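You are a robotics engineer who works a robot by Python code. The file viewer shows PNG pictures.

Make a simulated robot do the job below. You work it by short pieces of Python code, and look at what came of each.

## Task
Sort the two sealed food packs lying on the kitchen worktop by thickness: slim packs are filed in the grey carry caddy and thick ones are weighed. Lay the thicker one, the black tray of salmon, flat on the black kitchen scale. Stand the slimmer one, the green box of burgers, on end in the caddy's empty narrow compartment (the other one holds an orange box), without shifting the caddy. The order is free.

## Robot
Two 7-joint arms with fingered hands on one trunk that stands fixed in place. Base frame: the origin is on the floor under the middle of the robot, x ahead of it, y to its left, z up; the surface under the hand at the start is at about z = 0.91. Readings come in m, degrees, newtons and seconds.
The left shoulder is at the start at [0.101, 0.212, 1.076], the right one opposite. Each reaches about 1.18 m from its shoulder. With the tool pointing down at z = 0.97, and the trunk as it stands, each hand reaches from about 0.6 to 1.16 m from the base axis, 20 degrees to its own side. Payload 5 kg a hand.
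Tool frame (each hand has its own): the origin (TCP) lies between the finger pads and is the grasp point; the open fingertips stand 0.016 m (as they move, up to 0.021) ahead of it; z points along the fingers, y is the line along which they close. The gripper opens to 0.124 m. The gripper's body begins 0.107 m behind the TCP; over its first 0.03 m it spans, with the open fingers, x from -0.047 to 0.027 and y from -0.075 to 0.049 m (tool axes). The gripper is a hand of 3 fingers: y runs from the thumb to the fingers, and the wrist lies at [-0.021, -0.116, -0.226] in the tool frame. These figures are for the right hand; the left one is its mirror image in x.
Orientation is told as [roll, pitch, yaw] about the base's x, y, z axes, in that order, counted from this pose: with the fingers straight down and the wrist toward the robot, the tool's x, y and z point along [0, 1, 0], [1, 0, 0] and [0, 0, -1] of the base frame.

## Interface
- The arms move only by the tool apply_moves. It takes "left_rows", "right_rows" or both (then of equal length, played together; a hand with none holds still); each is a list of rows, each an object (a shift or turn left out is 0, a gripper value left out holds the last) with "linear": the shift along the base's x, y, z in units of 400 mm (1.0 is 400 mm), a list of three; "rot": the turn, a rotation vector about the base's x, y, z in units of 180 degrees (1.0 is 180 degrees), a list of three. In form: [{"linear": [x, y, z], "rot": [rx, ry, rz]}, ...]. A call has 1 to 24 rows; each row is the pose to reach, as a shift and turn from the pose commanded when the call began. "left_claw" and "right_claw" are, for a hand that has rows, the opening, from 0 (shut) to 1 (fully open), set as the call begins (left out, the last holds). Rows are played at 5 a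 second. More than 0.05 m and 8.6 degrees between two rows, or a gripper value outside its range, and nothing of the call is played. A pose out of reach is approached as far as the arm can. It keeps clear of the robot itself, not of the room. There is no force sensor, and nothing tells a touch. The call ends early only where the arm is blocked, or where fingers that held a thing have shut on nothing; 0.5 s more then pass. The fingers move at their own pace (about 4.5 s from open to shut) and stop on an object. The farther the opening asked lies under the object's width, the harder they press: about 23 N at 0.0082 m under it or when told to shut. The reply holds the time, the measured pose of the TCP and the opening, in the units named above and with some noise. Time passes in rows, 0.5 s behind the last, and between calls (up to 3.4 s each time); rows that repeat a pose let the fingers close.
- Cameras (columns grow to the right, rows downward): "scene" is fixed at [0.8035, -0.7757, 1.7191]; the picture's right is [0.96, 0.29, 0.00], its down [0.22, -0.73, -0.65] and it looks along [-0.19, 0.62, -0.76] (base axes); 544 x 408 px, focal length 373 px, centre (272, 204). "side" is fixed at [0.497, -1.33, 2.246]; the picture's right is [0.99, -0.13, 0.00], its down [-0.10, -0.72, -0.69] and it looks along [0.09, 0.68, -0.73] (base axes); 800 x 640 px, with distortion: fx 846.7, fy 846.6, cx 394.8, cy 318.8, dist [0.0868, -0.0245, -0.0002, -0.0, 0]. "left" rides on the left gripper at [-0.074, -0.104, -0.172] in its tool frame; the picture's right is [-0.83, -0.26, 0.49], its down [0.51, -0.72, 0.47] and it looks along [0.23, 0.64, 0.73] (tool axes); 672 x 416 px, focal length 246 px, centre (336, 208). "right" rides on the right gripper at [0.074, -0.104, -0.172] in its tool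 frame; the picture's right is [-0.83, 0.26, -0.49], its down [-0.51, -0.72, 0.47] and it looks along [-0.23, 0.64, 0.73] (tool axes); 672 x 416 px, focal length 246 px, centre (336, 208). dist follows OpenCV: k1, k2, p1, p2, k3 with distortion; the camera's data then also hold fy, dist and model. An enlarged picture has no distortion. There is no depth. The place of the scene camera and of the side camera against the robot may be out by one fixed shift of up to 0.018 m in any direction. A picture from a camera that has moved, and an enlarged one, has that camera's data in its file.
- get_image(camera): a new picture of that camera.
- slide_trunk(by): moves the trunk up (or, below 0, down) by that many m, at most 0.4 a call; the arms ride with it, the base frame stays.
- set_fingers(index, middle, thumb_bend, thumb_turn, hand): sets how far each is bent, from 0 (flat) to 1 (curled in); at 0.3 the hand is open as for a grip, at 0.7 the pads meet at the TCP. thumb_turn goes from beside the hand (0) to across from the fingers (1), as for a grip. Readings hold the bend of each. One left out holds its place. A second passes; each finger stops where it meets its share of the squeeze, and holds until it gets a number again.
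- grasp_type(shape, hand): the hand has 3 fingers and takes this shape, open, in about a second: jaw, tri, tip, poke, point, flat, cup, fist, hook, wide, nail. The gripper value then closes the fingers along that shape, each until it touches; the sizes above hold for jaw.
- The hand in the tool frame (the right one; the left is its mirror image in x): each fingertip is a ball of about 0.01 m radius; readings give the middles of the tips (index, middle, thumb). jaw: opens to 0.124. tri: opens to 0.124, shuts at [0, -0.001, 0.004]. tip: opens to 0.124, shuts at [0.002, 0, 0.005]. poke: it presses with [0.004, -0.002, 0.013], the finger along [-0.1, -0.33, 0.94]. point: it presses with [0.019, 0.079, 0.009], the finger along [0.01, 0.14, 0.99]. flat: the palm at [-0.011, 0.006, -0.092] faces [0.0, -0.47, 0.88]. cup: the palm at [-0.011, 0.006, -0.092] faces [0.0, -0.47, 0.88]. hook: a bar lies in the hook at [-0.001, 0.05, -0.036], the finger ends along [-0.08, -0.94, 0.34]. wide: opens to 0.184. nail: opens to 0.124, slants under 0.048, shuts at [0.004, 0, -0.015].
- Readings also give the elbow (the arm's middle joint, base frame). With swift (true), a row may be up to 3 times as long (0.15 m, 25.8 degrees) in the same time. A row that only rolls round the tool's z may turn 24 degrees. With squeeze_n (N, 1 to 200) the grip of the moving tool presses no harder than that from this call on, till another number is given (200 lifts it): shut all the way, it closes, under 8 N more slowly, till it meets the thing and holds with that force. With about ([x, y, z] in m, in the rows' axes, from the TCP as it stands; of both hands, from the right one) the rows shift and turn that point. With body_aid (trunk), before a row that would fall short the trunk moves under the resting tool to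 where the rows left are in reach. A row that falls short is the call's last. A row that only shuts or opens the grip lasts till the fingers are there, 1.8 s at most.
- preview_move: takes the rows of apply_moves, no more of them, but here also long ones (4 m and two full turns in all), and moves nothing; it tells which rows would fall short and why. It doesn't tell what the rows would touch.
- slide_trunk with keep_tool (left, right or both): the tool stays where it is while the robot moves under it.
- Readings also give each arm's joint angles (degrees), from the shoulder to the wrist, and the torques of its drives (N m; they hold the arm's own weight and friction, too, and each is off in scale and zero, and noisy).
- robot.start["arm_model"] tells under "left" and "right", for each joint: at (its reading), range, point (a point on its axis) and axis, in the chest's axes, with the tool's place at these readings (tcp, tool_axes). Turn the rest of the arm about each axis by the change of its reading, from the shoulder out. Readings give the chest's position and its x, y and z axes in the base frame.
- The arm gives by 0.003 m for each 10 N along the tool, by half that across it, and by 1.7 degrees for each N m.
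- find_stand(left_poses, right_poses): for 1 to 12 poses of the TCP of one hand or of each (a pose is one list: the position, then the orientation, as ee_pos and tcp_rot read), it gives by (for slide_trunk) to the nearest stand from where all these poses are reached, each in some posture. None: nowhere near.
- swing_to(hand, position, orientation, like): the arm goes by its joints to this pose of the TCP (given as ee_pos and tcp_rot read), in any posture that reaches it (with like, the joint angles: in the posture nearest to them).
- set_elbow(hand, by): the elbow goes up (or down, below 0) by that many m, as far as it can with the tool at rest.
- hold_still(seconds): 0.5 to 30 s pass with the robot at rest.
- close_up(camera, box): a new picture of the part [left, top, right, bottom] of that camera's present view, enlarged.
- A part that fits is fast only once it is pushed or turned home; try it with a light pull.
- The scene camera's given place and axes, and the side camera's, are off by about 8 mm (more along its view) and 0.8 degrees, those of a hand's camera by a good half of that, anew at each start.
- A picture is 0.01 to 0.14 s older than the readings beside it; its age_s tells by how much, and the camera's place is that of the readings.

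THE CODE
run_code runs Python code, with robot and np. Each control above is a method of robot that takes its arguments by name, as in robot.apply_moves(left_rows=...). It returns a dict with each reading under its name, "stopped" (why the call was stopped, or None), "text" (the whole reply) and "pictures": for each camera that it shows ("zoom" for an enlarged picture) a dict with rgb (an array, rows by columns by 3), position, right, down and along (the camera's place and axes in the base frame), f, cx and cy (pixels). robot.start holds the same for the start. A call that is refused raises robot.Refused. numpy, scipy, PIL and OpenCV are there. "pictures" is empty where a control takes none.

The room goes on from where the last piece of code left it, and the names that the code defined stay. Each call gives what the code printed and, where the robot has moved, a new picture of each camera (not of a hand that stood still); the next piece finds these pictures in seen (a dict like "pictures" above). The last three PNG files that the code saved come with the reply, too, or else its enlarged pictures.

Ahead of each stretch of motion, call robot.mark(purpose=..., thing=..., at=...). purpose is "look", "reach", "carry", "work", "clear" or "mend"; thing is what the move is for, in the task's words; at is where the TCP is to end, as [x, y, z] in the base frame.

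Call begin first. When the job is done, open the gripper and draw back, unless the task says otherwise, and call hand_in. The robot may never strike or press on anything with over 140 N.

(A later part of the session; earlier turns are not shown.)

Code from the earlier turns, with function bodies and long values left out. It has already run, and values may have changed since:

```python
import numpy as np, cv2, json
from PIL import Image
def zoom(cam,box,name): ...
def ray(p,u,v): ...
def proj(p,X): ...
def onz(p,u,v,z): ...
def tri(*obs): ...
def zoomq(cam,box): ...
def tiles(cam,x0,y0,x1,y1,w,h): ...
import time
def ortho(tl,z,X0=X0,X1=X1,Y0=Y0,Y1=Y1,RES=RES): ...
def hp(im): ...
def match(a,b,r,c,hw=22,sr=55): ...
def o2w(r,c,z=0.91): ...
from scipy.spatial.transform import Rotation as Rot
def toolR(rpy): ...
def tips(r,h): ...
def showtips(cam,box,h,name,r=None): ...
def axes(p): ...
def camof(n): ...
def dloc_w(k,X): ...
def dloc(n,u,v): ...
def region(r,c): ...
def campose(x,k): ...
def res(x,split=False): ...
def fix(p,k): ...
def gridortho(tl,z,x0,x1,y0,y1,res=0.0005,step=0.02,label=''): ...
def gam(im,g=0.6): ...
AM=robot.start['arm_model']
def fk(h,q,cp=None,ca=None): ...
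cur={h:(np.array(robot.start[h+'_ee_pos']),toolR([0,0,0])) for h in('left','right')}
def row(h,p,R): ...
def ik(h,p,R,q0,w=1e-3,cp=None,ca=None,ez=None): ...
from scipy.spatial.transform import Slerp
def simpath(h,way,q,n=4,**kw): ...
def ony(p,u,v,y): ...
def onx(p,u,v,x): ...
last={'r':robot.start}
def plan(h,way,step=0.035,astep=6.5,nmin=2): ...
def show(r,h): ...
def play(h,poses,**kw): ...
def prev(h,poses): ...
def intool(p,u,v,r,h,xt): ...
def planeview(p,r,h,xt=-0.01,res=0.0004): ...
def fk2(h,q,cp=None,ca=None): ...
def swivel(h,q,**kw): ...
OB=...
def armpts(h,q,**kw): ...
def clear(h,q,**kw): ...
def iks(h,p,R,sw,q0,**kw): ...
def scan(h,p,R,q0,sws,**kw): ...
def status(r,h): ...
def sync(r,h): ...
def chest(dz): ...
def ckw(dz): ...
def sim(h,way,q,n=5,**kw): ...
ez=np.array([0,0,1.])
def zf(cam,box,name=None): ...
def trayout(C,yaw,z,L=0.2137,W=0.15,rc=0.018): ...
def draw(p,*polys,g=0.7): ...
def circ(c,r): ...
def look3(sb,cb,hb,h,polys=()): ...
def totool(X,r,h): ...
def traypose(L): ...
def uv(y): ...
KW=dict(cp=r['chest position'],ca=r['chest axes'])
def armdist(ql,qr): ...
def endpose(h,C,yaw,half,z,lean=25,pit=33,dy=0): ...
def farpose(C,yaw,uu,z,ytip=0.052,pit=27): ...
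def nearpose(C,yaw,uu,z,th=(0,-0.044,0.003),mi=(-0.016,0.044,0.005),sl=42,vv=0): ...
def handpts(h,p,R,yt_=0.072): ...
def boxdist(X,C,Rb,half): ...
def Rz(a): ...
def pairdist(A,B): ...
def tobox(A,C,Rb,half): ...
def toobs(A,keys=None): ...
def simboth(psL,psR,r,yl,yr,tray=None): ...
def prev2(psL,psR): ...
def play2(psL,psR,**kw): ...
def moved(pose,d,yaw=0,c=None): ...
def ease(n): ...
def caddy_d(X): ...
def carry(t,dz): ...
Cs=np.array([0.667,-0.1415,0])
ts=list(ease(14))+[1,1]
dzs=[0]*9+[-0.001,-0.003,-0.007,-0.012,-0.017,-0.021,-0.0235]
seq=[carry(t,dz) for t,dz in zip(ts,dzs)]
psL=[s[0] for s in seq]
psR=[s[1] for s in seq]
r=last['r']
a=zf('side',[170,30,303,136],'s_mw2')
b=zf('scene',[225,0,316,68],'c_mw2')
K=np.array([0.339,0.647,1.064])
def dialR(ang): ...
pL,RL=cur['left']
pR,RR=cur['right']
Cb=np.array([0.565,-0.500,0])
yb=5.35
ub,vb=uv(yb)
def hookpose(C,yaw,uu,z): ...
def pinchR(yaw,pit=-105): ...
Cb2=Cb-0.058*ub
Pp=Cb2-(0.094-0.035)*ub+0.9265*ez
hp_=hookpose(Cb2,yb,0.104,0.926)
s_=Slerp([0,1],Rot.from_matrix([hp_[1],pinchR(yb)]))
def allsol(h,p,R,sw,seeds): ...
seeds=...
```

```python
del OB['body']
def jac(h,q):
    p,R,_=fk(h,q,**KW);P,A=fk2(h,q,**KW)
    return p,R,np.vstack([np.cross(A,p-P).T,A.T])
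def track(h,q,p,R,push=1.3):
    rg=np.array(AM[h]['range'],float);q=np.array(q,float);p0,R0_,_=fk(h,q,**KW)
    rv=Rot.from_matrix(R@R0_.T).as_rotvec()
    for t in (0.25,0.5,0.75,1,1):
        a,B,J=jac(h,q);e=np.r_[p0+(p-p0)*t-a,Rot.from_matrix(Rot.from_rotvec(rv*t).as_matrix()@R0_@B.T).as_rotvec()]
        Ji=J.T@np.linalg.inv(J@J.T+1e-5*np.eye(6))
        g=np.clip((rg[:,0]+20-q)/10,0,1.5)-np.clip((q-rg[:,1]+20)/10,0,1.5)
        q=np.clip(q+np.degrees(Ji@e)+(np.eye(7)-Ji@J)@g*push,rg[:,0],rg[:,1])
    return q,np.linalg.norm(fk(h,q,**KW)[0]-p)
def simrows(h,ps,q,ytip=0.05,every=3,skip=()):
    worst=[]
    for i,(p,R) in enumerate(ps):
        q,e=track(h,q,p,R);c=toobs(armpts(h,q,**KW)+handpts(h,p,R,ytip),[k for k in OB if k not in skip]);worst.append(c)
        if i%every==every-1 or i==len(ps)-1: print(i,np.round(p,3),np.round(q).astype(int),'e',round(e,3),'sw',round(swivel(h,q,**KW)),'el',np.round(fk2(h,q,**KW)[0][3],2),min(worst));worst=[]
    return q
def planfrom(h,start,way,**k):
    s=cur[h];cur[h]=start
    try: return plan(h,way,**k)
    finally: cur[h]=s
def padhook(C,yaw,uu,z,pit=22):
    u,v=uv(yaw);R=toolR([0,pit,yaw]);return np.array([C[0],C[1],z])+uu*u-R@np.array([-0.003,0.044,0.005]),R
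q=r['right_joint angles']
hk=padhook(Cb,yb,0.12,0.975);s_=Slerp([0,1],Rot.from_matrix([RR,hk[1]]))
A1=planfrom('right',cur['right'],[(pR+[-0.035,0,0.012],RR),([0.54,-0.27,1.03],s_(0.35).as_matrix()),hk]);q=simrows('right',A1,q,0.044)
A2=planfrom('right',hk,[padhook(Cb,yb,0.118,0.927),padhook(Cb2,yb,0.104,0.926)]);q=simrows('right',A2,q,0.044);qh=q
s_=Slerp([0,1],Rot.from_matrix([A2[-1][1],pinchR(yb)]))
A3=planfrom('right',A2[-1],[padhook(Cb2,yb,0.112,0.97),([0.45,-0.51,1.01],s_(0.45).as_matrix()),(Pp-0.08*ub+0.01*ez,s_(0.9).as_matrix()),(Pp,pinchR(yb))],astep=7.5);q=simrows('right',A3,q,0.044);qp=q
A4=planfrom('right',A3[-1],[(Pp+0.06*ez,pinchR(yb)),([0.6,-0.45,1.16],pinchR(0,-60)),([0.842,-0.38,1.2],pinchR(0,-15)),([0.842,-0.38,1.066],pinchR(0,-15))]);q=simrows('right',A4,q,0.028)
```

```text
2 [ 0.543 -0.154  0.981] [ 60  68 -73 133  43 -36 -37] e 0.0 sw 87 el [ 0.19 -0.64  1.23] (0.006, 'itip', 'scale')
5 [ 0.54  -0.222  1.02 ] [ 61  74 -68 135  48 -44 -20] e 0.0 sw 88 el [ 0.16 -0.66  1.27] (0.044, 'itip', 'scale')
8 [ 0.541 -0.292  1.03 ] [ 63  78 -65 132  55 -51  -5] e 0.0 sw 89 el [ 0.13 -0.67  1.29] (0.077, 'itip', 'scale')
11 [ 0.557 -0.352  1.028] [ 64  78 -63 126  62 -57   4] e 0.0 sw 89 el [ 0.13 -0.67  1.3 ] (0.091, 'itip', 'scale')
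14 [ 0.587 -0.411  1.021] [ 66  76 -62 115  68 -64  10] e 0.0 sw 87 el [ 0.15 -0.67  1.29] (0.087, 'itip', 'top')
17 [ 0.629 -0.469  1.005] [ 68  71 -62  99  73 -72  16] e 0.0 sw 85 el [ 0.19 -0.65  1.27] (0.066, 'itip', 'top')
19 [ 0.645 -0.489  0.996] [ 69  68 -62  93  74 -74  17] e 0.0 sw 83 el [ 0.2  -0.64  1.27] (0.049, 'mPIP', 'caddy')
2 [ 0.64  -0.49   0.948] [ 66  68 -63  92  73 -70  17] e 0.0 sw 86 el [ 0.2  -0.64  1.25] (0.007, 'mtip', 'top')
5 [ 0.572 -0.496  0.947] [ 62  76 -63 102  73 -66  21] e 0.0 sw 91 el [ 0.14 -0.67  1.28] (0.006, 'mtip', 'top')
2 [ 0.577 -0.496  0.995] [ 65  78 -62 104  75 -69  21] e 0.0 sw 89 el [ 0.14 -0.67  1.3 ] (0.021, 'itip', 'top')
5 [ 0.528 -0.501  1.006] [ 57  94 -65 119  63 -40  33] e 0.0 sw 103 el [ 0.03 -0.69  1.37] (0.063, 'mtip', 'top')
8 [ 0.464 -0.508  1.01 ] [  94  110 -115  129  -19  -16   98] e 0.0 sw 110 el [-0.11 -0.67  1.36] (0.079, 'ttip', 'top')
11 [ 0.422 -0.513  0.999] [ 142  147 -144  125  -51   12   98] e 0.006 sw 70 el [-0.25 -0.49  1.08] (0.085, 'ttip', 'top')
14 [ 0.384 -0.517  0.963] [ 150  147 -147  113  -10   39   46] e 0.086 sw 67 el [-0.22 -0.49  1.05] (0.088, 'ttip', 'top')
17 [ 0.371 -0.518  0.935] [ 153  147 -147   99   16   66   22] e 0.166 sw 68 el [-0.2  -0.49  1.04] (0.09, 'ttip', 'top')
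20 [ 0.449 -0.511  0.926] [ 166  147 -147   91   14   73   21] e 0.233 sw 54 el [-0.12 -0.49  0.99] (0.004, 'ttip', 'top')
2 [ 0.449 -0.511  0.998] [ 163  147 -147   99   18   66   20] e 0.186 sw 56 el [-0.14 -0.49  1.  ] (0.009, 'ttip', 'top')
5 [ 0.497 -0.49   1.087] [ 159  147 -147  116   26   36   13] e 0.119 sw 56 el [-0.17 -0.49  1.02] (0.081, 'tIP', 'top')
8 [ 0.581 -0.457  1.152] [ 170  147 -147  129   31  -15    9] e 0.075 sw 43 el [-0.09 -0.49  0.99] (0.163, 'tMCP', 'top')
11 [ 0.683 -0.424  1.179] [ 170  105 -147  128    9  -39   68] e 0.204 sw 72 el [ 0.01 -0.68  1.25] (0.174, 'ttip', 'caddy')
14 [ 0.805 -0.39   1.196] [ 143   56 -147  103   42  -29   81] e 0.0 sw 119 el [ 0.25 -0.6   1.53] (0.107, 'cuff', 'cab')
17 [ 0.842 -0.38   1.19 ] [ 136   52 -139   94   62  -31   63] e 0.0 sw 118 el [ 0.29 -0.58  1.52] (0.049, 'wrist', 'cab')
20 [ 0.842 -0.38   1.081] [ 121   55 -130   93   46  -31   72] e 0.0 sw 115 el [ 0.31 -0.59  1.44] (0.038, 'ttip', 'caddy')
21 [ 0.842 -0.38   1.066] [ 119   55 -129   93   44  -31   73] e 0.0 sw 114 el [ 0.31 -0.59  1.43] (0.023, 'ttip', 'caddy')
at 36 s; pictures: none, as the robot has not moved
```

```python
def jswing(h,q0,q1,ytip=0.05,n=12,box=None,skip=()):
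    q0=np.array(q0,float);q1=np.array(q1,float);a=fk(h,q0,**KW)[0];b=fk(h,q1,**KW)[0]
    for t in np.linspace(0,1,n+1):
        q=q0+(q1-q0)*t;p,R,P=fk(h,q,**KW);Hp=handpts(h,p,R,ytip);d=(b-a)/np.linalg.norm(b-a)
        print(round(t,2),np.round(p,3),'off',round(np.linalg.norm(np.cross(p-a,d)),2),'el',np.round(P[3],2),toobs(armpts(h,q,**KW)+Hp,[k for k in OB if k not in skip]),tobox(Hp,*box) if box else '')
BX=(Cb2+0.9265*ez,Rz(yb),[0.094,0.06,0.0175])
up=padhook(Cb2,yb,0.11,0.985);q0,_=track('right',qh,*up)
pre=Pp-0.075*ub
for sw in(60,):
    q1=iks('right',pre,pinchR(yb),sw,[-12,28,10,83,21,77,17],**KW);print(np.round(q0),np.round(q1));jswing('right',q0,q1,0.044,box=BX)
    q=simrows('right',planfrom('right',(pre,pinchR(yb)),[(Pp,pinchR(yb))]),q1,0.044,9)
    q=simrows('right',A4,q,0.028)
print('rows with low elbow')
q=iks('right',*A2[-1],45,qh,**KW);print(np.round(q));q=simrows('right',A3,q,0.044);q=simrows('right',A4,q,0.028)
print('left swing')
ql0,_=track('left',r['left_joint angles'],pL+[0.0,0.02,0.07],RL)
for ang,seed in((20,[-16,20,16,120,-96,-70,65]),):
    q1=iks('left',K+[0,-0.08,0],dialR(ang),45,seed,**KW);print(np.round(ql0),np.round(q1));jswing('left',ql0,q1)
```

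```text
[ 66.  77. -61. 103.  76. -72.  20.] [-18.  21.  20.  87.  14.  79.  25.]
0.0 [ 0.578 -0.496  1.006] off 0.0 el [ 0.14 -0.67  1.3 ] (0.065, 'mtip', 'top') (0.033, 'mtip')
0.08 [ 0.647 -0.449  0.991] off 0.06 el [ 0.16 -0.66  1.26] (0.056, 'mPIP', 'caddy') (0.04, 'ttip')
0.17 [ 0.704 -0.405  0.986] off 0.1 el [ 0.17 -0.64  1.22] (0.016, 'mDIP', 'caddy') (0.067, 'ttip')
0.25 [ 0.746 -0.369  0.989] off 0.14 el [ 0.17 -0.63  1.18] (-0.014, 'mDIP', 'caddy') (0.119, 'tIP')
0.33 [ 0.774 -0.347  0.997] off 0.15 el [ 0.17 -0.61  1.14] (-0.022, 'mtip', 'caddy') (0.116, 'cuff')
0.42 [ 0.786 -0.341  1.005] off 0.15 el [ 0.15 -0.59  1.09] (-0.006, 'mtip', 'caddy') (0.086, 'cuff')
0.5 [ 0.781 -0.352  1.011] off 0.14 el [ 0.12 -0.56  1.05] (0.005, 'mtip', 'caddy') (0.049, 'cuff')
0.58 [ 0.757 -0.376  1.01 ] off 0.12 el [ 0.09 -0.54  1.02] (0.007, 'wrist', 'top') (0.01, 'cuff')
0.67 [ 0.715 -0.41   1.002] off 0.09 el [ 0.04 -0.51  0.99] (-0.044, 'wrist', 'top') (-0.03, 'cuff')
0.75 [ 0.654 -0.446  0.987] off 0.06 el [-0.   -0.49  0.97] (-0.037, 'cuff', 'top') (-0.053, 'cuff')
0.83 [ 0.575 -0.479  0.967] off 0.04 el [-0.06 -0.46  0.96] (-0.009, 'tbase', 'top') (-0.04, 'palm2')
0.92 [ 0.481 -0.504  0.946] off 0.02 el [-0.11 -0.43  0.95] (-0.016, 'ttip', 'top') (-0.006, 'ttip')
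1.0 [ 0.374 -0.518  0.926] off 0.0 el [-0.17 -0.4   0.96] (0.079, 'ttip', 'top') (0.024, 'ttip')
3 [ 0.449 -0.511  0.926] [-10  22  17  83  13  76  24] e 0.0 sw 51 el [-0.11 -0.4   0.94] (0.004, 'ttip', 'top')
2 [ 0.449 -0.511  0.998] [-14  23  20  95  15  67  23] e 0.0 sw 51 el [-0.14 -0.41  0.95] (0.009, 'ttip', 'top')
5 [ 0.497 -0.49   1.087] [-19  26  24 115  18  35  21] e 0.0 sw 50 el [-0.16 -0.44  0.98] (0.081, 'tIP', 'top')
8 [ 0.581 -0.457  1.152] [ -9  34  25 129  21 -13  21] e 0.0 sw 45 el [-0.09 -0.49  0.99] (0.163, 'tMCP', 'top')
11 [ 0.683 -0.424  1.179] [ 16  48   9 124  26 -47  27] e 0.0 sw 47 el [ 0.08 -0.57  1.05] (0.174, 'ttip', 'caddy')
14 [ 0.805 -0.39   1.196] [ 51  45 -16 103  36 -72  22] e 0.0 sw 44 el [ 0.27 -0.54  1.12] (0.107, 'cuff', 'cab')
17 [ 0.842 -0.38   1.19 ] [ 59  41 -20  94  37 -76  19] e 0.0 sw 42 el [ 0.32 -0.52  1.14] (0.049, 'wrist', 'cab')
20 [ 0.842 -0.38   1.081] [ 50  40 -21  93  34 -67  19] e 0.0 sw 44 el [ 0.28 -0.51  1.09] (0.038, 'ttip', 'caddy')
21 [ 0.842 -0.38   1.066] [ 49  40 -21  93  33 -66  19] e 0.0 sw 45 el [ 0.28 -0.51  1.09] (0.023, 'ttip', 'caddy')
rows with low elbow
[ 26.  45.   1. 102.  47. -98.   3.]
2 [ 0.577 -0.496  0.995] [  29   49    0  104   51 -100    5] e 0.0 sw 47 el [ 0.15 -0.57  1.07] (0.021, 'itip', 'top')
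5 [ 0.528 -0.501  1.006] [  6  45  21 119  51 -84   2] e 0.0 sw 45 el [ 0.03 -0.56  1.03] (0.063, 'mtip', 'top')
8 [ 0.464 -0.508  1.01 ] [-12  26  41 129  59 -57 -19] e 0.0 sw 39 el [-0.12 -0.44  0.96] (0.079, 'ttip', 'top')
11 [ 0.422 -0.513  0.999] [-18  11  46 125  93 -40 -58] e 0.0 sw 37 el [-0.19 -0.33  0.94] (0.085, 'ttip', 'top')
14 [ 0.384 -0.517  0.963] [ -8  -5  55 111 124 -58 -96] e 0.0 sw 21 el [-0.12 -0.2   0.9 ] (0.088, 'ttip', 'top')
17 [ 0.371 -0.518  0.935] [   0   -7   59   95  141  -76 -112] e 0.0 sw 11 el [-0.06 -0.18  0.89] (0.09, 'ttip', 'top')
20 [ 0.449 -0.511  0.926] [  10   -5   57   83  145  -83 -120] e 0.0 sw -3 el [ 0.03 -0.2   0.88] (0.004, 'ttip', 'top')
2 [ 0.449 -0.511  0.998] [   9   -7   56   95  144  -75 -115] e 0.0 sw -2 el [ 0.02 -0.19  0.88] (0.009, 'ttip', 'top')
5 [ 0.497 -0.49   1.087] [   3   -4   47  115  129  -47 -101] e 0.0 sw 5 el [-0.03 -0.21  0.88] (0.081, 'tIP', 'top')
8 [ 0.581 -0.457  1.152] [ 95 -23 117 144 -53 115 103] e 0.408 sw -97 el [ 0.47 -0.05  1.3 ] (0.163, 'tMCP', 'top')
11 [ 0.683 -0.424  1.179] [  80  -23   81  126 -164   94   98] e 0.092 sw -73 el [ 0.44 -0.06  1.2 ] (0.174, 'ttip', 'caddy')
14 [ 0.805 -0.39   1.196] [  56   -3   28  105 -164   91  152] e 0.053 sw -21 el [ 0.38 -0.21  1.05] (0.104, 'elbow', 'top')
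17 [ 0.842 -0.38   1.19 ] [  56   13   10   94 -164   89  172] e 0.008 sw 2 el [ 0.37 -0.33  1.06] (0.05, 'wrist', 'cab')
20 [ 0.842 -0.38   1.081] [  47   13   10   93 -164   80  171] e 0.004 sw 4 el [ 0.32 -0.32  1.01] (0.038, 'ttip', 'caddy')
21 [ 0.842 -0.38   1.066] [  46   12   10   93 -164   78  170] e 0.004 sw 4 el [ 0.32 -0.32  1.  ] (0.023, 'ttip', 'caddy')
left swing
[  78.    9.  -63.   81.   54. -102.   61.] [ -18.   27.    2.  124. -100.  -88.   63.]
0.0 [ 0.697 -0.124  1.053] off 0.0 el [0.47 0.26 1.19] (0.042, 'iDIP', 'caddy') 
0.08 [ 0.712 -0.096  1.007] off 0.05 el [0.44 0.27 1.13] (0.045, 'mtip', 'scale') 
0.17 [ 0.725 -0.056  0.966] off 0.1 el [0.4  0.29 1.08] (0.01, 'itip', 'scale') 
0.25 [ 0.731 -0.003  0.928] off 0.15 el [0.36 0.3  1.04] (-0.023, 'mPIP', 'blend') 
0.33 [0.727 0.061 0.896] off 0.19 el [0.31 0.32 0.99] (-0.031, 'mtip', 'top') 
0.42 [0.712 0.137 0.87 ] off 0.23 el [0.26 0.33 0.96] (-0.057, 'ttip', 'top') 
0.5 [0.684 0.219 0.854] off 0.25 el [0.2  0.34 0.94] (-0.08, 'ttip', 'top') 
0.58 [0.642 0.304 0.851] off 0.26 el [0.14 0.36 0.92] (-0.09, 'ttip', 'top') 
0.67 [0.589 0.385 0.863] off 0.24 el [0.08 0.37 0.91] (-0.086, 'ttip', 'top') 
0.75 [0.527 0.457 0.892] off 0.21 el [0.02 0.39 0.92] (-0.038, 'tIP', 'top') 
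0.83 [0.462 0.514 0.937] off 0.15 el [-0.04  0.4   0.93] (-0.022, 'cam', 'top') 
0.92 [0.397 0.552 0.996] off 0.08 el [-0.1   0.42  0.95] (0.028, 'cam', 'top') 
1.0 [0.339 0.567 1.064] off 0.0 el [-0.15  0.43  0.97] (0.061, 'itip', 'mwk')
at 36 s; pictures: none, as the robot has not moved
```

```python
def bexp(rv):
    th=np.linalg.norm(rv,axis=-1)[...,None,None]+1e-12;Kx=np.zeros(rv.shape[:-1]+(3,3))
    Kx[...,0,1]=-rv[...,2];Kx[...,0,2]=rv[...,1];Kx[...,1,0]=rv[...,2];Kx[...,1,2]=-rv[...,0];Kx[...,2,0]=-rv[...,1];Kx[...,2,1]=rv[...,0]
    return np.eye(3)+np.sin(th)/th*Kx+(1-np.cos(th))/th**2*(Kx@Kx)
def blog(R):
    v=np.stack([R[...,2,1]-R[...,1,2],R[...,0,2]-R[...,2,0],R[...,1,0]-R[...,0,1]],-1)/2;s=np.linalg.norm(v,axis=-1,keepdims=True)+1e-12
    return v/s*np.arctan2(s,(np.trace(R,axis1=-2,axis2=-1)[...,None]-1)/2)
def bfk(h,q):
    m=AM[h];n=len(q);R=np.tile(Rot.from_matrix(np.array(KW['ca']).T).as_matrix(),(n,1,1));t=np.tile(np.array(KW['cp'],float),(n,1));P=[];A=[]
    for i in range(7):
        p=np.array(m['point'][i]);a=np.array(m['axis'][i]);a=a/np.linalg.norm(a)
        P.append(R@p+t);A.append(R@a);Ri=bexp(a*np.radians(q[:,i]-m['at'][i])[:,None])
        t=t+np.einsum('nij,nj->ni',R,p-Ri@p);R=R@Ri
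    return R@np.array(m['tcp'])+t,R@np.array(m['tool_axes']).T,np.stack(P,1),np.stack(A,1)
def btrack(h,q,p,R,push):
    rg=np.array(AM[h]['range'],float)
    for f in (1/3,1/2,1,1):
        a,B,P,A=bfk(h,q);J=np.concatenate([np.cross(A,a[:,None]-P),A],2).transpose(0,2,1)
        e=np.concatenate([p-a,blog(R@B.transpose(0,2,1))],1)*f
        Ji=J.transpose(0,2,1)@np.linalg.inv(J@J.transpose(0,2,1)+1e-4*np.eye(6))
        g=np.clip((rg[:,0]+20-q)/10,0,1.5)-np.clip((q-rg[:,1]+20)/10,0,1.5)
        q=np.clip(q+np.degrees(np.einsum('nij,nj->ni',Ji,e))+np.einsum('nij,nj->ni',np.eye(7)-Ji@J,g)*push,rg[:,0],rg[:,1])
    return q
def bbox(X,C,Rb,half):
    d=np.abs((X-C)@Rb)-half;return np.linalg.norm(np.maximum(d,0),axis=-1)+np.minimum(d.max(-1),0)
BODY=(np.array([-0.07,0,1.0]),np.eye(3),np.array([0.18,0.18,0.3]))
def curve(x,start,end,n):
    # quartic Bezier: straight line plus offsets of three inner control points
    s=ease(n);Bz=np.stack([4*s*(1-s)**3,6*s*s*(1-s)**2,4*s**3*(1-s)],1)
    rv=Rot.from_matrix(end[1]@start[1].T).as_rotvec();x=x.reshape(len(x),3,6)
    off=np.einsum('tk,nkj->ntj',Bz,x)
    return start[0]+(end[0]-start[0])*s[:,None]+off[...,:3]*0.1,bexp(rv*s[:,None]+off[...,3:]*0.5)@start[1]
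def optpath(h,q0,start,end,n,ytip,swend,extra=(),hm=0.03,am=0.06,iters=40,pop=200,seed=0,wsw=0.002,x0=None,jend=None):
    rng=np.random.default_rng(seed);rg=np.array(AM[h]['range'],float)
    boxes=[((np.array(lo)+hi)/2,np.eye(3),(np.array(hi)-lo)/2) for lo,hi in OB.values()]+[(np.array(c),Rb,np.array(hf)) for c,Rb,hf in extra]
    Hp=handpts(h,np.zeros(3),np.eye(3),ytip);HX=np.array([a[0] for a in Hp]);HR_=np.array([a[1] for a in Hp])
    def hclear(p,R): X=p[:,None]+np.einsum('nij,kj->nki',R,HX);return np.stack([(bbox(X,*b)-HR_).min(1) for b in boxes],1)
    c0=hclear(start[0][None],start[1][None]);c1=hclear(end[0][None],end[1][None])
    def cost(x):
        Ps,Rs=curve(x,start,end,n);q=np.tile(np.array(q0,float),(len(x),1));c=0.03*(x**2).sum(1);pp=np.tile(start[0],(len(x),1));Rp=np.tile(start[1],(len(x),1,1))
        for i in range(n):
            qn=btrack(h,q,Ps[:,i],Rs[:,i],1.0);c+=((qn-q)**2).sum(1)*n/2e4;q=qn;a,B,P,A=bfk(h,q)
            c+=300*np.linalg.norm(a-Ps[:,i],axis=1)
            c+=1e4*np.maximum(np.linalg.norm(Ps[:,i]-pp,axis=1)-0.045,0)**2*10+np.maximum(np.degrees(np.linalg.norm(blog(Rs[:,i]@Rp.transpose(0,2,1)),axis=1))-7.9,0)**2*3;pp,Rp=Ps[:,i],Rs[:,i]
            mg=np.array([18,18,18,8,18,16,18]);c+=0.004*((np.maximum(rg[:,0]+mg-q,0)+np.maximum(q-rg[:,1]+mg,0))**2).sum(1)
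            X=np.stack([P[:,1]*0.4+P[:,3]*0.6,P[:,3],P[:,4]*.9+P[:,5]*.1,P[:,4]*.62+P[:,5]*.38,P[:,4]*.35+P[:,5]*.65,P[:,5]],1);rr=np.array([.055,.085,.078,.078,.078,.065])
            for b in boxes+[BODY]: c+=2e3*np.maximum(am-(bbox(X,*b)-rr).min(1),0)**2
            need=np.minimum(hm,np.minimum(c0+0.004*i,c1+0.004*(n-1-i)))
            c+=2e4*(np.maximum(need-hclear(Ps[:,i],Rs[:,i]),0)**2).sum(1)
        u=P[:,5]-P[:,1];u/=np.linalg.norm(u,axis=1,keepdims=True);dn=-ez+u*u[:,2:];o=np.cross(u,dn)*(1 if h=='left' else -1);e=P[:,3]-P[:,1]
        sw=np.degrees(np.arctan2((e*o).sum(1),(e*dn).sum(1)))
        if jend is not None: c+=2e-4*((q-jend)**2).sum(1)
        return c+wsw*(sw-swend)**2
    mu=np.zeros(18) if x0 is None else x0;Cv=np.eye(18)*(1.0 if x0 is None else 0.1);best=(1e9,mu)
    for it in range(iters):
        x=rng.multivariate_normal(mu,Cv,pop);x[0]=best[1];c=cost(x);k=np.argsort(c)[:pop//5];w=np.log(len(k)+.5)-np.log(np.arange(len(k))+1);w/=w.sum()
        if c[k[0]]<best[0]: best=(c[k[0]],x[k[0]].copy())
        d=x[k]-mu;Cv=0.55*Cv+0.45*(d.T*w)@d;mu=w@x[k]
    Ps,Rs=curve(best[1][None],start,end,n);print('cost',round(best[0],2))
    return list(zip(Ps[0],Rs[0])),best[1]
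t=time.time()
A3,x3=optpath('right',qh,A2[-1],(Pp-0.06*ub,pinchR(yb)),22,0.044,60,extra=[BX],hm=0.025,iters=60,jend=np.array([-15,25,15,85,15,78,20]))
print(time.time()-t);q=simrows('right',A3,qh,0.044,2)
print([tobox(handpts('right',*p,0.044),*BX) for p in A3])
```

```text
cost 5.62
14.228991508483887
1 [ 0.611 -0.453  0.951] [ 61  74 -63 104  70 -58  26] e 0.0 sw 90 el [ 0.15 -0.66  1.27] (0.008, 'mtip', 'top')
3 [ 0.66  -0.392  0.967] [ 59  73 -61 106  64 -44  30] e 0.0 sw 89 el [ 0.16 -0.66  1.26] (0.026, 'mtip', 'top')
5 [ 0.678 -0.348  0.987] [ 55  73 -60 109  59 -28  31] e 0.0 sw 90 el [ 0.15 -0.66  1.25] (0.044, 'mPIP', 'caddy')
7 [ 0.666 -0.323  1.005] [ 45  75 -54 112  46 -11  38] e 0.0 sw 92 el [ 0.12 -0.67  1.25] (0.051, 'mDIP', 'caddy')
9 [ 0.627 -0.315  1.016] [ 13  72 -24 115  28   0  45] e 0.0 sw 87 el [ 0.06 -0.66  1.2 ] (0.064, 'ttip', 'top')
11 [ 0.568 -0.324  1.015] [-12  64  -1 119  23  10  37] e 0.0 sw 83 el [-0.03 -0.64  1.15] (0.059, 'ttip', 'top')
13 [ 0.497 -0.347  1.004] [-27  53  10 119  19  24  31] e 0.0 sw 81 el [-0.13 -0.6   1.12] (0.044, 'ttip', 'top')
15 [ 0.43  -0.384  0.984] [-34  42  14 116  16  40  25] e 0.0 sw 82 el [-0.2  -0.54  1.09] (0.042, 'ttip', 'top')
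17 [ 0.381 -0.431  0.959] [-34  33  16 108  16  56  21] e 0.0 sw 80 el [-0.24 -0.48  1.06] (0.073, 'ttip', 'top')
19 [ 0.371 -0.486  0.935] [-26  27  16  95  17  72  20] e 0.0 sw 72 el [-0.21 -0.44  1.  ] (0.088, 'ttip', 'top')
21 [ 0.389 -0.517  0.926] [-18  25  15  86  19  80  21] e 0.0 sw 64 el [-0.16 -0.42  0.97] (0.064, 'ttip', 'top')
[(0.004, 'ttip'), (0.003, 'ttip'), (0.008, 'ttip'), (0.037, 'ttip'), (0.063, 'ttip'), (0.083, 'ttip'), (0.096, 'ttip'), (0.103, 'tIP'), (0.105, 'tIP'), (0.105, 'tIP'), (0.091, 'cuff'), (0.073, 'cuff'), (0.056, 'cuff'), (0.054, 'cuff'), (0.054, 'tMCP'), (0.044, 'tIP'), (0.036, 'ttip'), (0.025, 'ttip'), (0.025, 'ttip'), (0.025, 'ttip'), (0.018, 'ttip'), (0.015, 'ttip')]
at 36 s; pictures: none, as the robot has not moved
```

```python
import inspect
WX=np.tile([0.25,0.25,0.15,0.02,0.02,0.02],3)
def optpath(h,q0,start,end,n,ytip,swend,extra=(),hm=0.03,am=0.06,iters=70,pop=300,seed=0,wsw=0.002,x0=None,jend=None,grow=0.007):
    rng=np.random.default_rng(seed);rg=np.array(AM[h]['range'],float)
    boxes=[((np.array(lo)+hi)/2,np.eye(3),(np.array(hi)-lo)/2) for lo,hi in OB.values()]+[(np.array(c),Rb,np.array(hf)) for c,Rb,hf in extra]
    Hp=handpts(h,np.zeros(3),np.eye(3),ytip);HX=np.array([a[0] for a in Hp]);HR_=np.array([a[1] for a in Hp])
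    def hclear(p,R): X=p[:,None]+np.einsum('nij,kj->nki',R,HX);return np.stack([(bbox(X,*b)-HR_).min(1) for b in boxes],1)
    c0=hclear(start[0][None],start[1][None]);c1=hclear(end[0][None],end[1][None])
    def cost(x):
        Ps,Rs=curve(x,start,end,n);q=np.tile(np.array(q0,float),(len(x),1));c=(WX*x**2).sum(1);pp=np.tile(start[0],(len(x),1));Rp=np.tile(start[1],(len(x),1,1))
        for i in range(n):
            qn=btrack(h,q,Ps[:,i],Rs[:,i],1.0);c+=((qn-q)**2).sum(1)*n/2e4;q=qn;a,B,P,A=bfk(h,q)
            c+=300*np.linalg.norm(a-Ps[:,i],axis=1)
            c+=1e5*np.maximum(np.linalg.norm(Ps[:,i]-pp,axis=1)-0.045,0)**2+np.maximum(np.degrees(np.linalg.norm(blog(Rs[:,i]@Rp.transpose(0,2,1)),axis=1))-7.9,0)**2*3;pp,Rp=Ps[:,i],Rs[:,i]
            mg=np.array([18,18,18,8,18,16,18]);c+=0.004*((np.maximum(rg[:,0]+mg-q,0)+np.maximum(q-rg[:,1]+mg,0))**2).sum(1)
            X=np.stack([P[:,1]*0.4+P[:,3]*0.6,P[:,3],P[:,4]*.9+P[:,5]*.1,P[:,4]*.62+P[:,5]*.38,P[:,4]*.35+P[:,5]*.65,P[:,5]],1);rr=np.array([.055,.085,.078,.078,.078,.065])
            for b in boxes+[BODY]: c+=2e3*np.maximum(am-(bbox(X,*b)-rr).min(1),0)**2
            need=np.minimum(hm,np.minimum(c0+grow*i,c1+grow*0.4*(n-1-i)))
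            c+=2e4*(np.maximum(need-hclear(Ps[:,i],Rs[:,i]),0)**2).sum(1)
        u=P[:,5]-P[:,1];u/=np.linalg.norm(u,axis=1,keepdims=True);dn=-ez+u*u[:,2:];o=np.cross(u,dn)*(1 if h=='left' else -1);e=P[:,3]-P[:,1]
        sw=np.degrees(np.arctan2((e*o).sum(1),(e*dn).sum(1)))
        if jend is not None: c+=2e-4*((q-jend)**2).sum(1)
        return c+wsw*(sw-swend)**2
    mu=np.zeros(18) if x0 is None else x0;Cv=np.eye(18)*(1.0 if x0 is None else 0.15);best=(1e9,mu)
    for it in range(iters):
        x=rng.multivariate_normal(mu,Cv,pop);x[0]=best[1];c=cost(x);k=np.argsort(c)[:pop//4];w=np.log(len(k)+.5)-np.log(np.arange(len(k))+1);w/=w.sum()
        if c[k[0]]<best[0]: best=(c[k[0]],x[k[0]].copy())
        d=x[k]-mu;Cv=0.65*Cv+0.42*(d.T*w)@d;mu=w@x[k]
    Ps,Rs=curve(best[1][None],start,end,n);print('cost',round(best[0],2))
    return list(zip(Ps[0],Rs[0])),best[1]
A3,x3=optpath('right',qh,A2[-1],(Pp-0.065*ub,pinchR(yb)),22,0.044,60,extra=[BX],hm=0.025,jend=np.array([-15,25,15,85,15,78,20]),iters=90)
q=simrows('right',A3,qh,0.044,2)
print([tobox(handpts('right',*p,0.044),*BX)[0] for p in A3])
TR=(np.array([0.666,-0.1415,0.951]),np.eye(3),[0.075,0.107,0.0245])
stL=(pL+[0.015,0.02,0.05],RL);ql0,_=track('left',r['left_joint angles'],*stL)
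B3,xl=optpath('left',ql0,stL,(K+[0,-0.08,0],dialR(20)),24,0.052,42,extra=[TR],hm=0.04,iters=90)
q=simrows('left',B3,ql0,0.052,2)
```

```text
cost 10.0
1 [ 0.598 -0.462  0.958] [ 61  77 -63 106  68 -58  29] e 0.0 sw 91 el [ 0.14 -0.67  1.28] (0.012, 'mtip', 'top')
3 [ 0.623 -0.415  0.972] [ 57  79 -62 111  62 -41  36] e 0.0 sw 93 el [ 0.12 -0.67  1.29] (0.036, 'mtip', 'top')
5 [ 0.623 -0.386  0.98 ] [ 51  82 -62 113  58 -20  38] e 0.0 sw 98 el [ 0.1  -0.68  1.3 ] (0.046, 'ttip', 'top')
7 [ 0.601 -0.371  0.983] [ 25  83 -42 114  35   0  55] e 0.0 sw 102 el [ 0.06 -0.68  1.29] (0.041, 'ttip', 'top')
9 [ 0.561 -0.368  0.983] [-15  76  -4 114  34  12  46] e 0.0 sw 98 el [ 0.   -0.68  1.24] (0.033, 'ttip', 'top')
11 [ 0.511 -0.375  0.981] [-29  67   8 115  30  23  39] e 0.0 sw 95 el [-0.07 -0.65  1.2 ] (0.025, 'ttip', 'top')
13 [ 0.457 -0.392  0.975] [-36  55  13 115  27  33  32] e 0.0 sw 92 el [-0.15 -0.61  1.16] (0.025, 'ttip', 'top')
15 [ 0.408 -0.417  0.967] [-38  44  15 113  25  44  26] e 0.0 sw 89 el [-0.22 -0.55  1.11] (0.055, 'ttip', 'top')
17 [ 0.376 -0.45   0.955] [-35  34  15 107  23  56  21] e 0.0 sw 84 el [-0.24 -0.49  1.07] (0.085, 'ttip', 'top')
19 [ 0.371 -0.492  0.938] [-27  28  14  96  22  71  18] e 0.0 sw 74 el [-0.21 -0.44  1.01] (0.088, 'ttip', 'top')
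21 [ 0.384 -0.517  0.926] [-19  27  13  87  21  81  18] e 0.0 sw 68 el [-0.16 -0.44  0.98] (0.069, 'ttip', 'top')
[0.007, 0.01, 0.012, 0.02, 0.03, 0.04, 0.047, 0.052, 0.052, 0.05, 0.048, 0.04, 0.032, 0.028, 0.028, 0.03, 0.025, 0.025, 0.027, 0.024, 0.019, 0.018]
cost 43.87
1 [ 0.703 -0.095  1.043] [ 74  17 -60  89  53 -93  59] e 0.0 sw 58 el [0.44 0.32 1.16] (0.033, 'iDIP', 'caddy')
3 [ 0.681 -0.048  1.04 ] [ 66  29 -57 106  44 -80  62] e 0.0 sw 58 el [0.38 0.41 1.12] (0.039, 'mMCP', 'blend')
5 [ 0.652 -0.004  1.024] [ 56  37 -57 120  25 -71  71] e 0.0 sw 59 el [0.31 0.48 1.09] (0.039, 'mPIP', 'blend')
7 [0.618 0.042 1.007] [ 45  42 -57 129  -2 -72  82] e 0.0 sw 59 el [0.24 0.51 1.06] (0.042, 'elbow', 'mwh')
9 [0.579 0.09  0.995] [ 36  42 -60 133 -26 -82  89] e 0.0 sw 56 el [0.19 0.51 1.03] (0.036, 'elbow', 'mwh')
11 [0.538 0.145 0.995] [ 30  42 -62 135 -43 -96  90] e 0.0 sw 52 el [0.16 0.51 1.01] (0.039, 'ttip', 'top')
13 [0.495 0.206 1.007] [  25   40  -60  136  -56 -109   85] e 0.0 sw 47 el [0.13 0.5  0.99] (0.041, 'ttip', 'top')
15 [0.454 0.276 1.028] [  18   38  -52  138  -67 -115   73] e 0.006 sw 42 el [0.09 0.48 0.97] (0.06, 'ttip', 'top')
17 [0.415 0.352 1.054] [   9   35  -37  138  -78 -115   61] e 0.001 sw 37 el [0.03 0.47 0.96] (0.096, 'ttip', 'top')
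19 [0.38  0.434 1.074] [   1   36  -25  137  -84 -112   54] e 0.0 sw 40 el [-0.02  0.48  0.97] (0.088, 'elbow', 'ltop')
21 [0.351 0.521 1.076] [ -11   39  -13  131  -89 -106   56] e 0.0 sw 52 el [-0.09  0.51  1.  ] (0.064, 'elbow', 'mw')
23 [0.339 0.567 1.064] [ -17   40   -7  124  -94 -102   62] e 0.0 sw 60 el [-0.12  0.52  1.02] (0.056, 'elbow', 'mw')
at 36 s; pictures: none, as the robot has not moved
```

```python
hk=padhook(Cb,yb,0.122,0.972);s_=Slerp([0,1],Rot.from_matrix([RR,hk[1]]))
relL=[(pL+np.array(d),RL) for d in([0.005,0,-0.0005],[0.011,0,-0.001],[0.0175,0.004,0])]
relR=[(pR+np.array(d),RR) for d in([-0.006,0,0],[-0.013,0,0.001],[-0.024,0,0.006])]
psR=relR+planfrom('right',relR[-1],[(pR+[-0.042,-0.01,0.035],s_(0.04).as_matrix()),([0.54,-0.27,1.03],s_(0.38).as_matrix()),hk],step=0.04,astep=7.2)
stL=(np.array([0.655,-0.02,1.05]),toolR([0,8,0]))
psL=relL+planfrom('left',relL[-1],[(pL+[0.018,0.022,0.045],RL),stL],step=0.022)
print(len(psL),len(psR));psL=(psL+[psL[-1]]*24)[:len(psR)]
simboth(psL,psR,r,lambda i:0.052,lambda i:0.044,TR)
print([(tobox(handpts('left',*p,0.052),*TR)[0],round(min(caddy_d(a[0])-a[1] for a in handpts('left',*p,0.052)),3)) for p in psL[:12]])
simrows('left',psL,r['left_joint angles'],0.052,5)
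if prev2(psL,psR):
    robot.mark(purpose='clear',thing='black tray of salmon',at=[float(a) for a in stL[0]])
    r=play2(psL,psR)
    look3([290,420,450,548],[135,255,285,368],None,'right');
    p=zf('side',[325,275,465,387],'c');Image.fromarray(draw(p,trayout(Cs,0,0.9751))).save('c.png')
```

```text
13 21
0 [ 0.702 -0.144  0.982] [ 0.573 -0.147  0.956] 0.0 (0.073, 'ttip', 'mtip') (0.011, 'iMCP', 'caddy') (0.002, 'itip', 'scale') (-0.003, 'mtip')
1 [ 0.708 -0.144  0.982] [ 0.566 -0.147  0.957] 0.0 (0.083, 'ttip', 'mtip') (0.007, 'iPIP', 'caddy') (0.003, 'itip', 'scale') (0.004, 'mtip')
2 [ 0.714 -0.14   0.983] [ 0.555 -0.147  0.962] 0.0 (0.094, 'ttip', 'mtip') (0.003, 'iPIP', 'caddy') (0.009, 'itip', 'scale') (0.015, 'mtip')
3 [ 0.714 -0.139  0.991] [ 0.546 -0.15   0.975] 0.0 (0.098, 'ttip', 'mtip') (0.005, 'iPIP', 'caddy') (0.024, 'itip', 'scale') (0.023, 'mtip')
4 [ 0.715 -0.133  1.009] [ 0.537 -0.16   0.994] 0.0 (0.1, 'ttip', 'mtip') (0.009, 'iPIP', 'caddy') (0.045, 'itip', 'scale') (0.035, 'mtip')
5 [ 0.715 -0.125  1.026] [ 0.537 -0.176  1.006] 0.0 (0.096, 'ttip', 'mtip') (0.023, 'iDIP', 'caddy') (0.056, 'itip', 'scale') (0.038, 'mtip')
6 [ 0.713 -0.114  1.033] [ 0.538 -0.197  1.016] 0.0 (0.096, 'ttip', 'mDIP') (0.032, 'iDIP', 'caddy') (0.066, 'itip', 'scale') (0.042, 'mtip')
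7 [ 0.708 -0.1    1.039] [ 0.538 -0.22   1.023] 0.0 (0.097, 'ttip', 'mDIP') (0.047, 'iDIP', 'caddy') (0.073, 'itip', 'scale') (0.045, 'mtip')
8 [ 0.699 -0.084  1.043] [ 0.539 -0.243  1.028] 0.0 (0.109, 'ttip', 'mPIP') (0.067, 'iDIP', 'caddy') (0.078, 'itip', 'scale') (0.047, 'mtip')
9 [ 0.687 -0.065  1.047] [ 0.54  -0.266  1.03 ] 0.0 (0.125, 'cam', 'mMCP') (0.058, 'mMCP', 'blend') (0.08, 'itip', 'scale') (0.046, 'mtip')
10 [ 0.672 -0.044  1.049] [ 0.542 -0.287  1.03 ] 0.0 (0.127, 'cam', 'mMCP') (0.048, 'mPIP', 'blend') (0.082, 'itip', 'scale') (0.043, 'itip')
11 [ 0.66  -0.027  1.05 ] [ 0.546 -0.309  1.03 ] 0.0 (0.149, 'cam', 'mMCP') (0.046, 'mPIP', 'blend') (0.09, 'itip', 'scale') (0.043, 'itip')
12 [ 0.655 -0.02   1.05 ] [ 0.552 -0.331  1.029] 0.0 (0.17, 'cam', 'palm') (0.048, 'mPIP', 'blend') (0.098, 'itip', 'top') (0.054, 'itip')
13 [ 0.655 -0.02   1.05 ] [ 0.561 -0.353  1.027] 0.0 (0.19, 'cam', 'palm') (0.048, 'mPIP', 'blend') (0.096, 'itip', 'top') (0.071, 'itip')
14 [ 0.655 -0.02   1.05 ] [ 0.572 -0.375  1.025] 0.0 (0.214, 'cam', 'palm') (0.048, 'mPIP', 'blend') (0.093, 'itip', 'top') (0.092, 'itip')
15 [ 0.655 -0.02   1.05 ] [ 0.584 -0.397  1.022] 0.0 (0.215, 'cam', 'cam') (0.048, 'mPIP', 'blend') (0.088, 'itip', 'top') (0.115, 'iDIP')
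16 [ 0.655 -0.02   1.05 ] [ 0.598 -0.42   1.017] 0.0 (0.22, 'cam', 'cam') (0.048, 'mPIP', 'blend') (0.082, 'itip', 'top') (0.138, 'iDIP')
17 [ 0.655 -0.02   1.05 ] [ 0.613 -0.442  1.011] 0.0 (0.231, 'cam', 'cam') (0.048, 'mPIP', 'blend') (0.074, 'itip', 'top') (0.162, 'iDIP')
18 [ 0.655 -0.02   1.05 ] [ 0.629 -0.465  1.003] 0.0 (0.248, 'cam', 'cam') (0.048, 'mPIP', 'blend') (0.065, 'itip', 'top') (0.187, 'iDIP')
19 [ 0.655 -0.02   1.05 ] [ 0.642 -0.482  0.996] 0.0 (0.265, 'cam', 'cam') (0.048, 'mPIP', 'blend') (0.052, 'mPIP', 'caddy') (0.207, 'iDIP')
20 [ 0.655 -0.02   1.05 ] [ 0.647 -0.489  0.993] 0.0 (0.273, 'cam', 'cam') (0.048, 'mPIP', 'blend') (0.047, 'mPIP', 'caddy') (0.215, 'iDIP')
[(-0.007, np.float64(0.018)), (-0.001, np.float64(0.014)), (0.006, np.float64(0.014)), (0.006, np.float64(0.016)), (0.007, np.float64(0.02)), (0.017, np.float64(0.031)), (0.023, np.float64(0.043)), (0.028, np.float64(0.057)), (0.033, np.float64(0.076)), (0.039, np.float64(0.099)), (0.046, np.float64(0.125)), (0.051, np.float64(0.147))]
4 [ 0.715 -0.133  1.009] [ 77   8 -65  75  52 -98  59] e 0.0 sw 59 el [0.46 0.24 1.18] (0.003, 'iPIP', 'caddy')
9 [ 0.687 -0.065  1.047] [ 78  19 -67  94  51 -98  64] e 0.0 sw 64 el [0.45 0.34 1.19] (0.023, 'iDIP', 'caddy')
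14 [ 0.655 -0.02   1.05 ] [ 76  28 -69 109  43 -95  69] e 0.0 sw 67 el [0.42 0.41 1.19] (0.046, 'mPIP', 'blend')
19 [ 0.655 -0.02   1.05 ] [ 76  28 -69 109  44 -95  69] e 0.0 sw 68 el [0.42 0.41 1.19] (0.048, 'mPIP', 'blend')
20 [ 0.655 -0.02   1.05 ] [ 77  28 -69 109  44 -95  69] e 0.0 sw 68 el [0.42 0.41 1.19] (0.048, 'mPIP', 'blend')
every row is in reach
left fingertips at the last pose, as now bent (base frame): [[0.704, -0.029, 1.039], [0.705, -0.005, 1.038], [0.604, -0.02, 1.054]]
right fingertips at the last pose, as now bent (base frame): [[0.685, -0.478, 0.971], [0.687, -0.502, 0.971], [0.604, -0.494, 1.006]]
t 40.7 stopped None
   ee_pos [0.6547, -0.02, 1.0525]
   tcp_rot [-0.1, 8.0, -0.4]
   opening 0.082
   shape wide
   bend [0.44, 0.43, 0.44, 0.99]
   fingertips [[-0.0079, 0.0511, 0.0053], [0.0158, 0.0507, 0.0052], [0.0, -0.052, 0.004]]
   joint angles [75.5, 27.8, -67.7, 108.9, 43.1, -95.8, 68.2]
   joint torques [43.52, -1.84, 14.53, 3.13, -0.7, 1.12, -0.14]
   elbow [0.4209, 0.404, 1.1805]
   chest [0.0004, 0.0001, 1.3666] [0.9806, 0.0, -0.1962]
   swivel 66.4 clear [(0.064, 'mixh', 'fore'), (0.096, 'mixb', 'fore')]
   cmd [ 0.655 -0.02   1.05 ] tips [[0.7045, -0.0283, 1.0402], [0.7043, -0.0046, 1.0403], [0.6027, -0.0196, 1.0558]]
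t 40.7 stopped None
   ee_pos [0.6471, -0.4897, 0.9923]
   tcp_rot [0.0, 22.1, 5.5]
   opening 0.0692
   shape jaw
   bend [0.48, 0.48, 0.48, 1.0]
   fingertips [[0.0085, 0.0439, 0.0047], [-0.0169, 0.0436, 0.0056], [-0.0002, -0.0451, 0.0044]]
   joint angles [67.6, 68.0, -60.0, 92.8, 73.7, -74.6, 16.8]
   joint torques [30.3, 19.3, 16.74, 4.15, 0.23, 0.67, -0.19]
   elbow [0.2023, -0.6439, 1.2601]
   chest [0.0004, 0.0001, 1.3666] [0.9806, 0.0, -0.1962]
   swivel 82.8 clear [(0.208, 'cab', 'wrist'), (0.212, 'caddy', 'wrist')]
   cmd [ 0.6474 -0.4893  0.9931] tips [[0.685, -0.4775, 0.9714], [0.6868, -0.5029, 0.9707], [0.6039, -0.4941, 1.0052]]
at 41 s; pictures: scene, right, left, side, a.png, b.png, c.png
```

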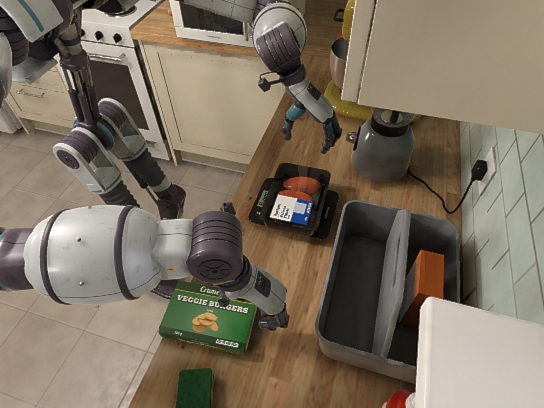

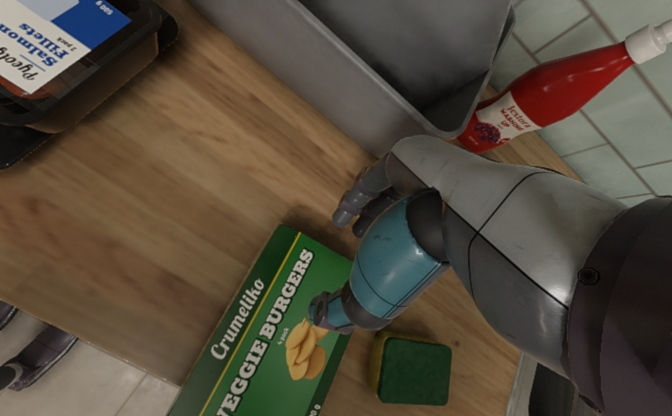

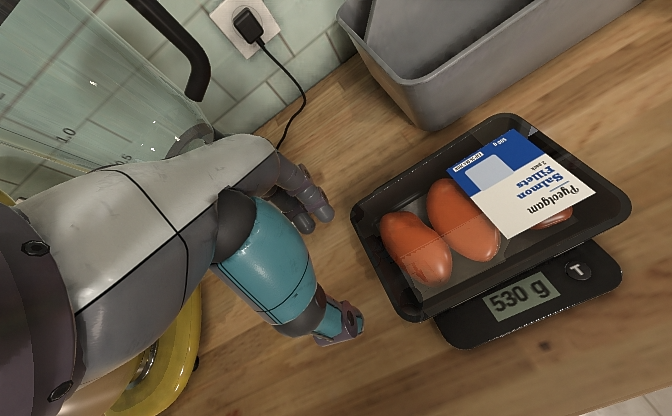

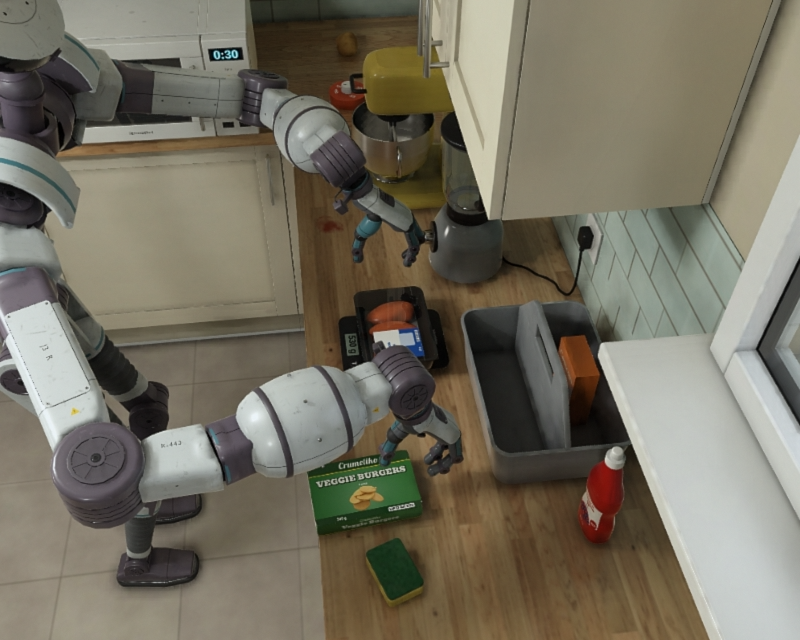

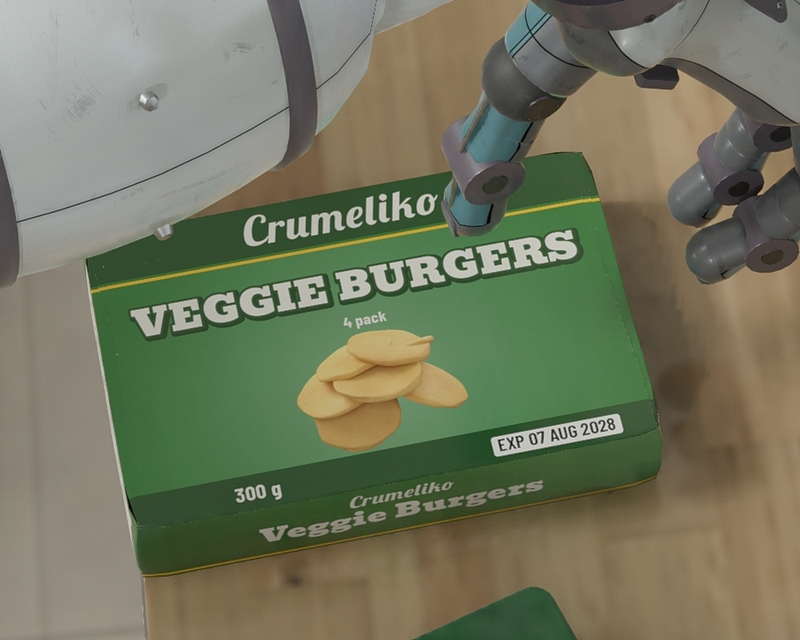

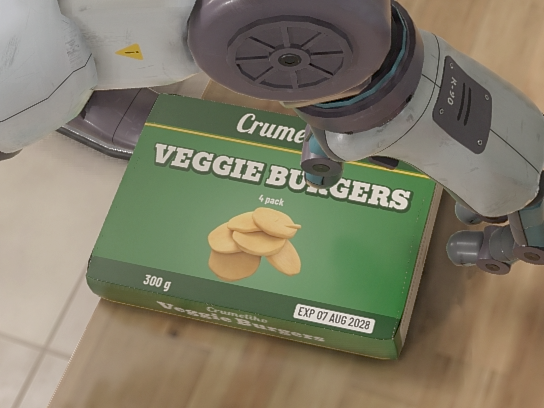

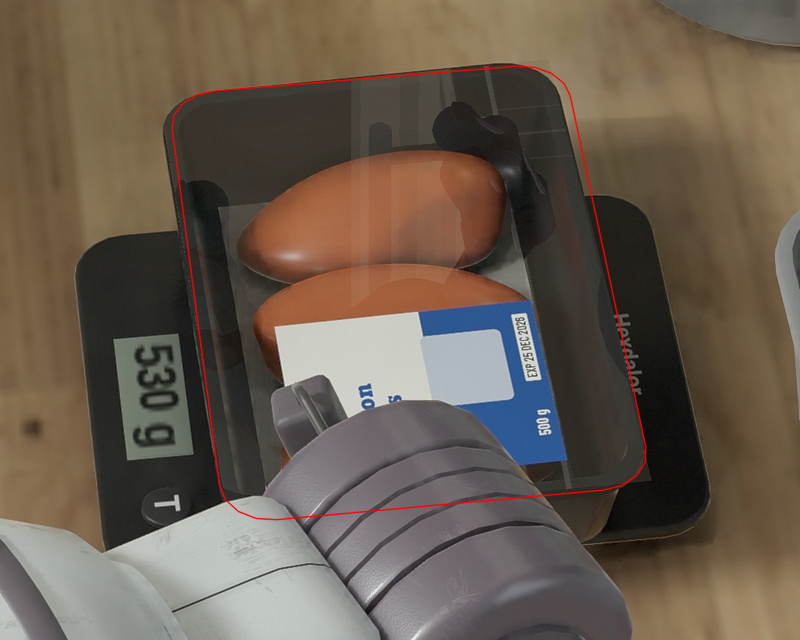

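```python
Cb2=Cb-0.061*ub
h1=padhook(Cb,yb,0.116,0.928,24);h2=padhook(Cb2,yb,0.1035,0.9265,24)
ps=plan('right',[(cur['right'][0]+[0,0,-0.028],h1[1]),h1,padhook(Cb,yb,0.10,0.9265,24),h2],step=0.012)
if prev('right',ps):
    robot.mark(purpose='work',thing='green box of burgers',at=[float(a) for a in h2[0]])
    r=play('right',ps);status(r,'right')
    def boxout(C,yaw,z): u,v=uv(yaw);return np.array([np.array([C[0],C[1],z])+a*0.094*u+b*0.06*v for a,b in((1,1),(1,-1),(-1,-1),(-1,1))])
    look3([260,420,430,556],[105,245,265,365],[120,200,460,416],'right',[boxout(Cb2,yb,0.944)]);
```

```text
every row is in reach
right fingertips at the last pose, as now bent (base frame): [[0.606, -0.485, 0.926], [0.608, -0.509, 0.926], [0.526, -0.501, 0.963]]
t 43.4 stopped None
   ee_pos [0.5688, -0.4968, 0.9495]
   tcp_rot [0.0, 23.9, 5.5]
   opening 0.0688
   shape jaw
   bend [0.48, 0.48, 0.48, 1.0]
   fingertips [[0.0085, 0.0439, 0.0047], [-0.0152, 0.0442, 0.0049], [-0.0002, -0.0451, 0.0044]]
   joint angles [61.3, 75.6, -61.9, 101.5, 74.1, -68.8, 20.1]
   joint torques [24.75, 22.14, 16.19, 3.24, 0.42, 0.22, -0.33]
   elbow [0.1457, -0.6671, 1.2774]
   chest [0.0007, -0.0001, 1.3662] [0.9802, 0.0, -0.198]
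   rows 12 cmd [ 0.569  -0.4966  0.949 ]
   swivel 90.4 clear [(0.229, 'top', 'wrist'), (0.231, 'caddy', 'wrist')]
at 43 s; pictures: scene, right, side, a.png, b.png, c.png
```

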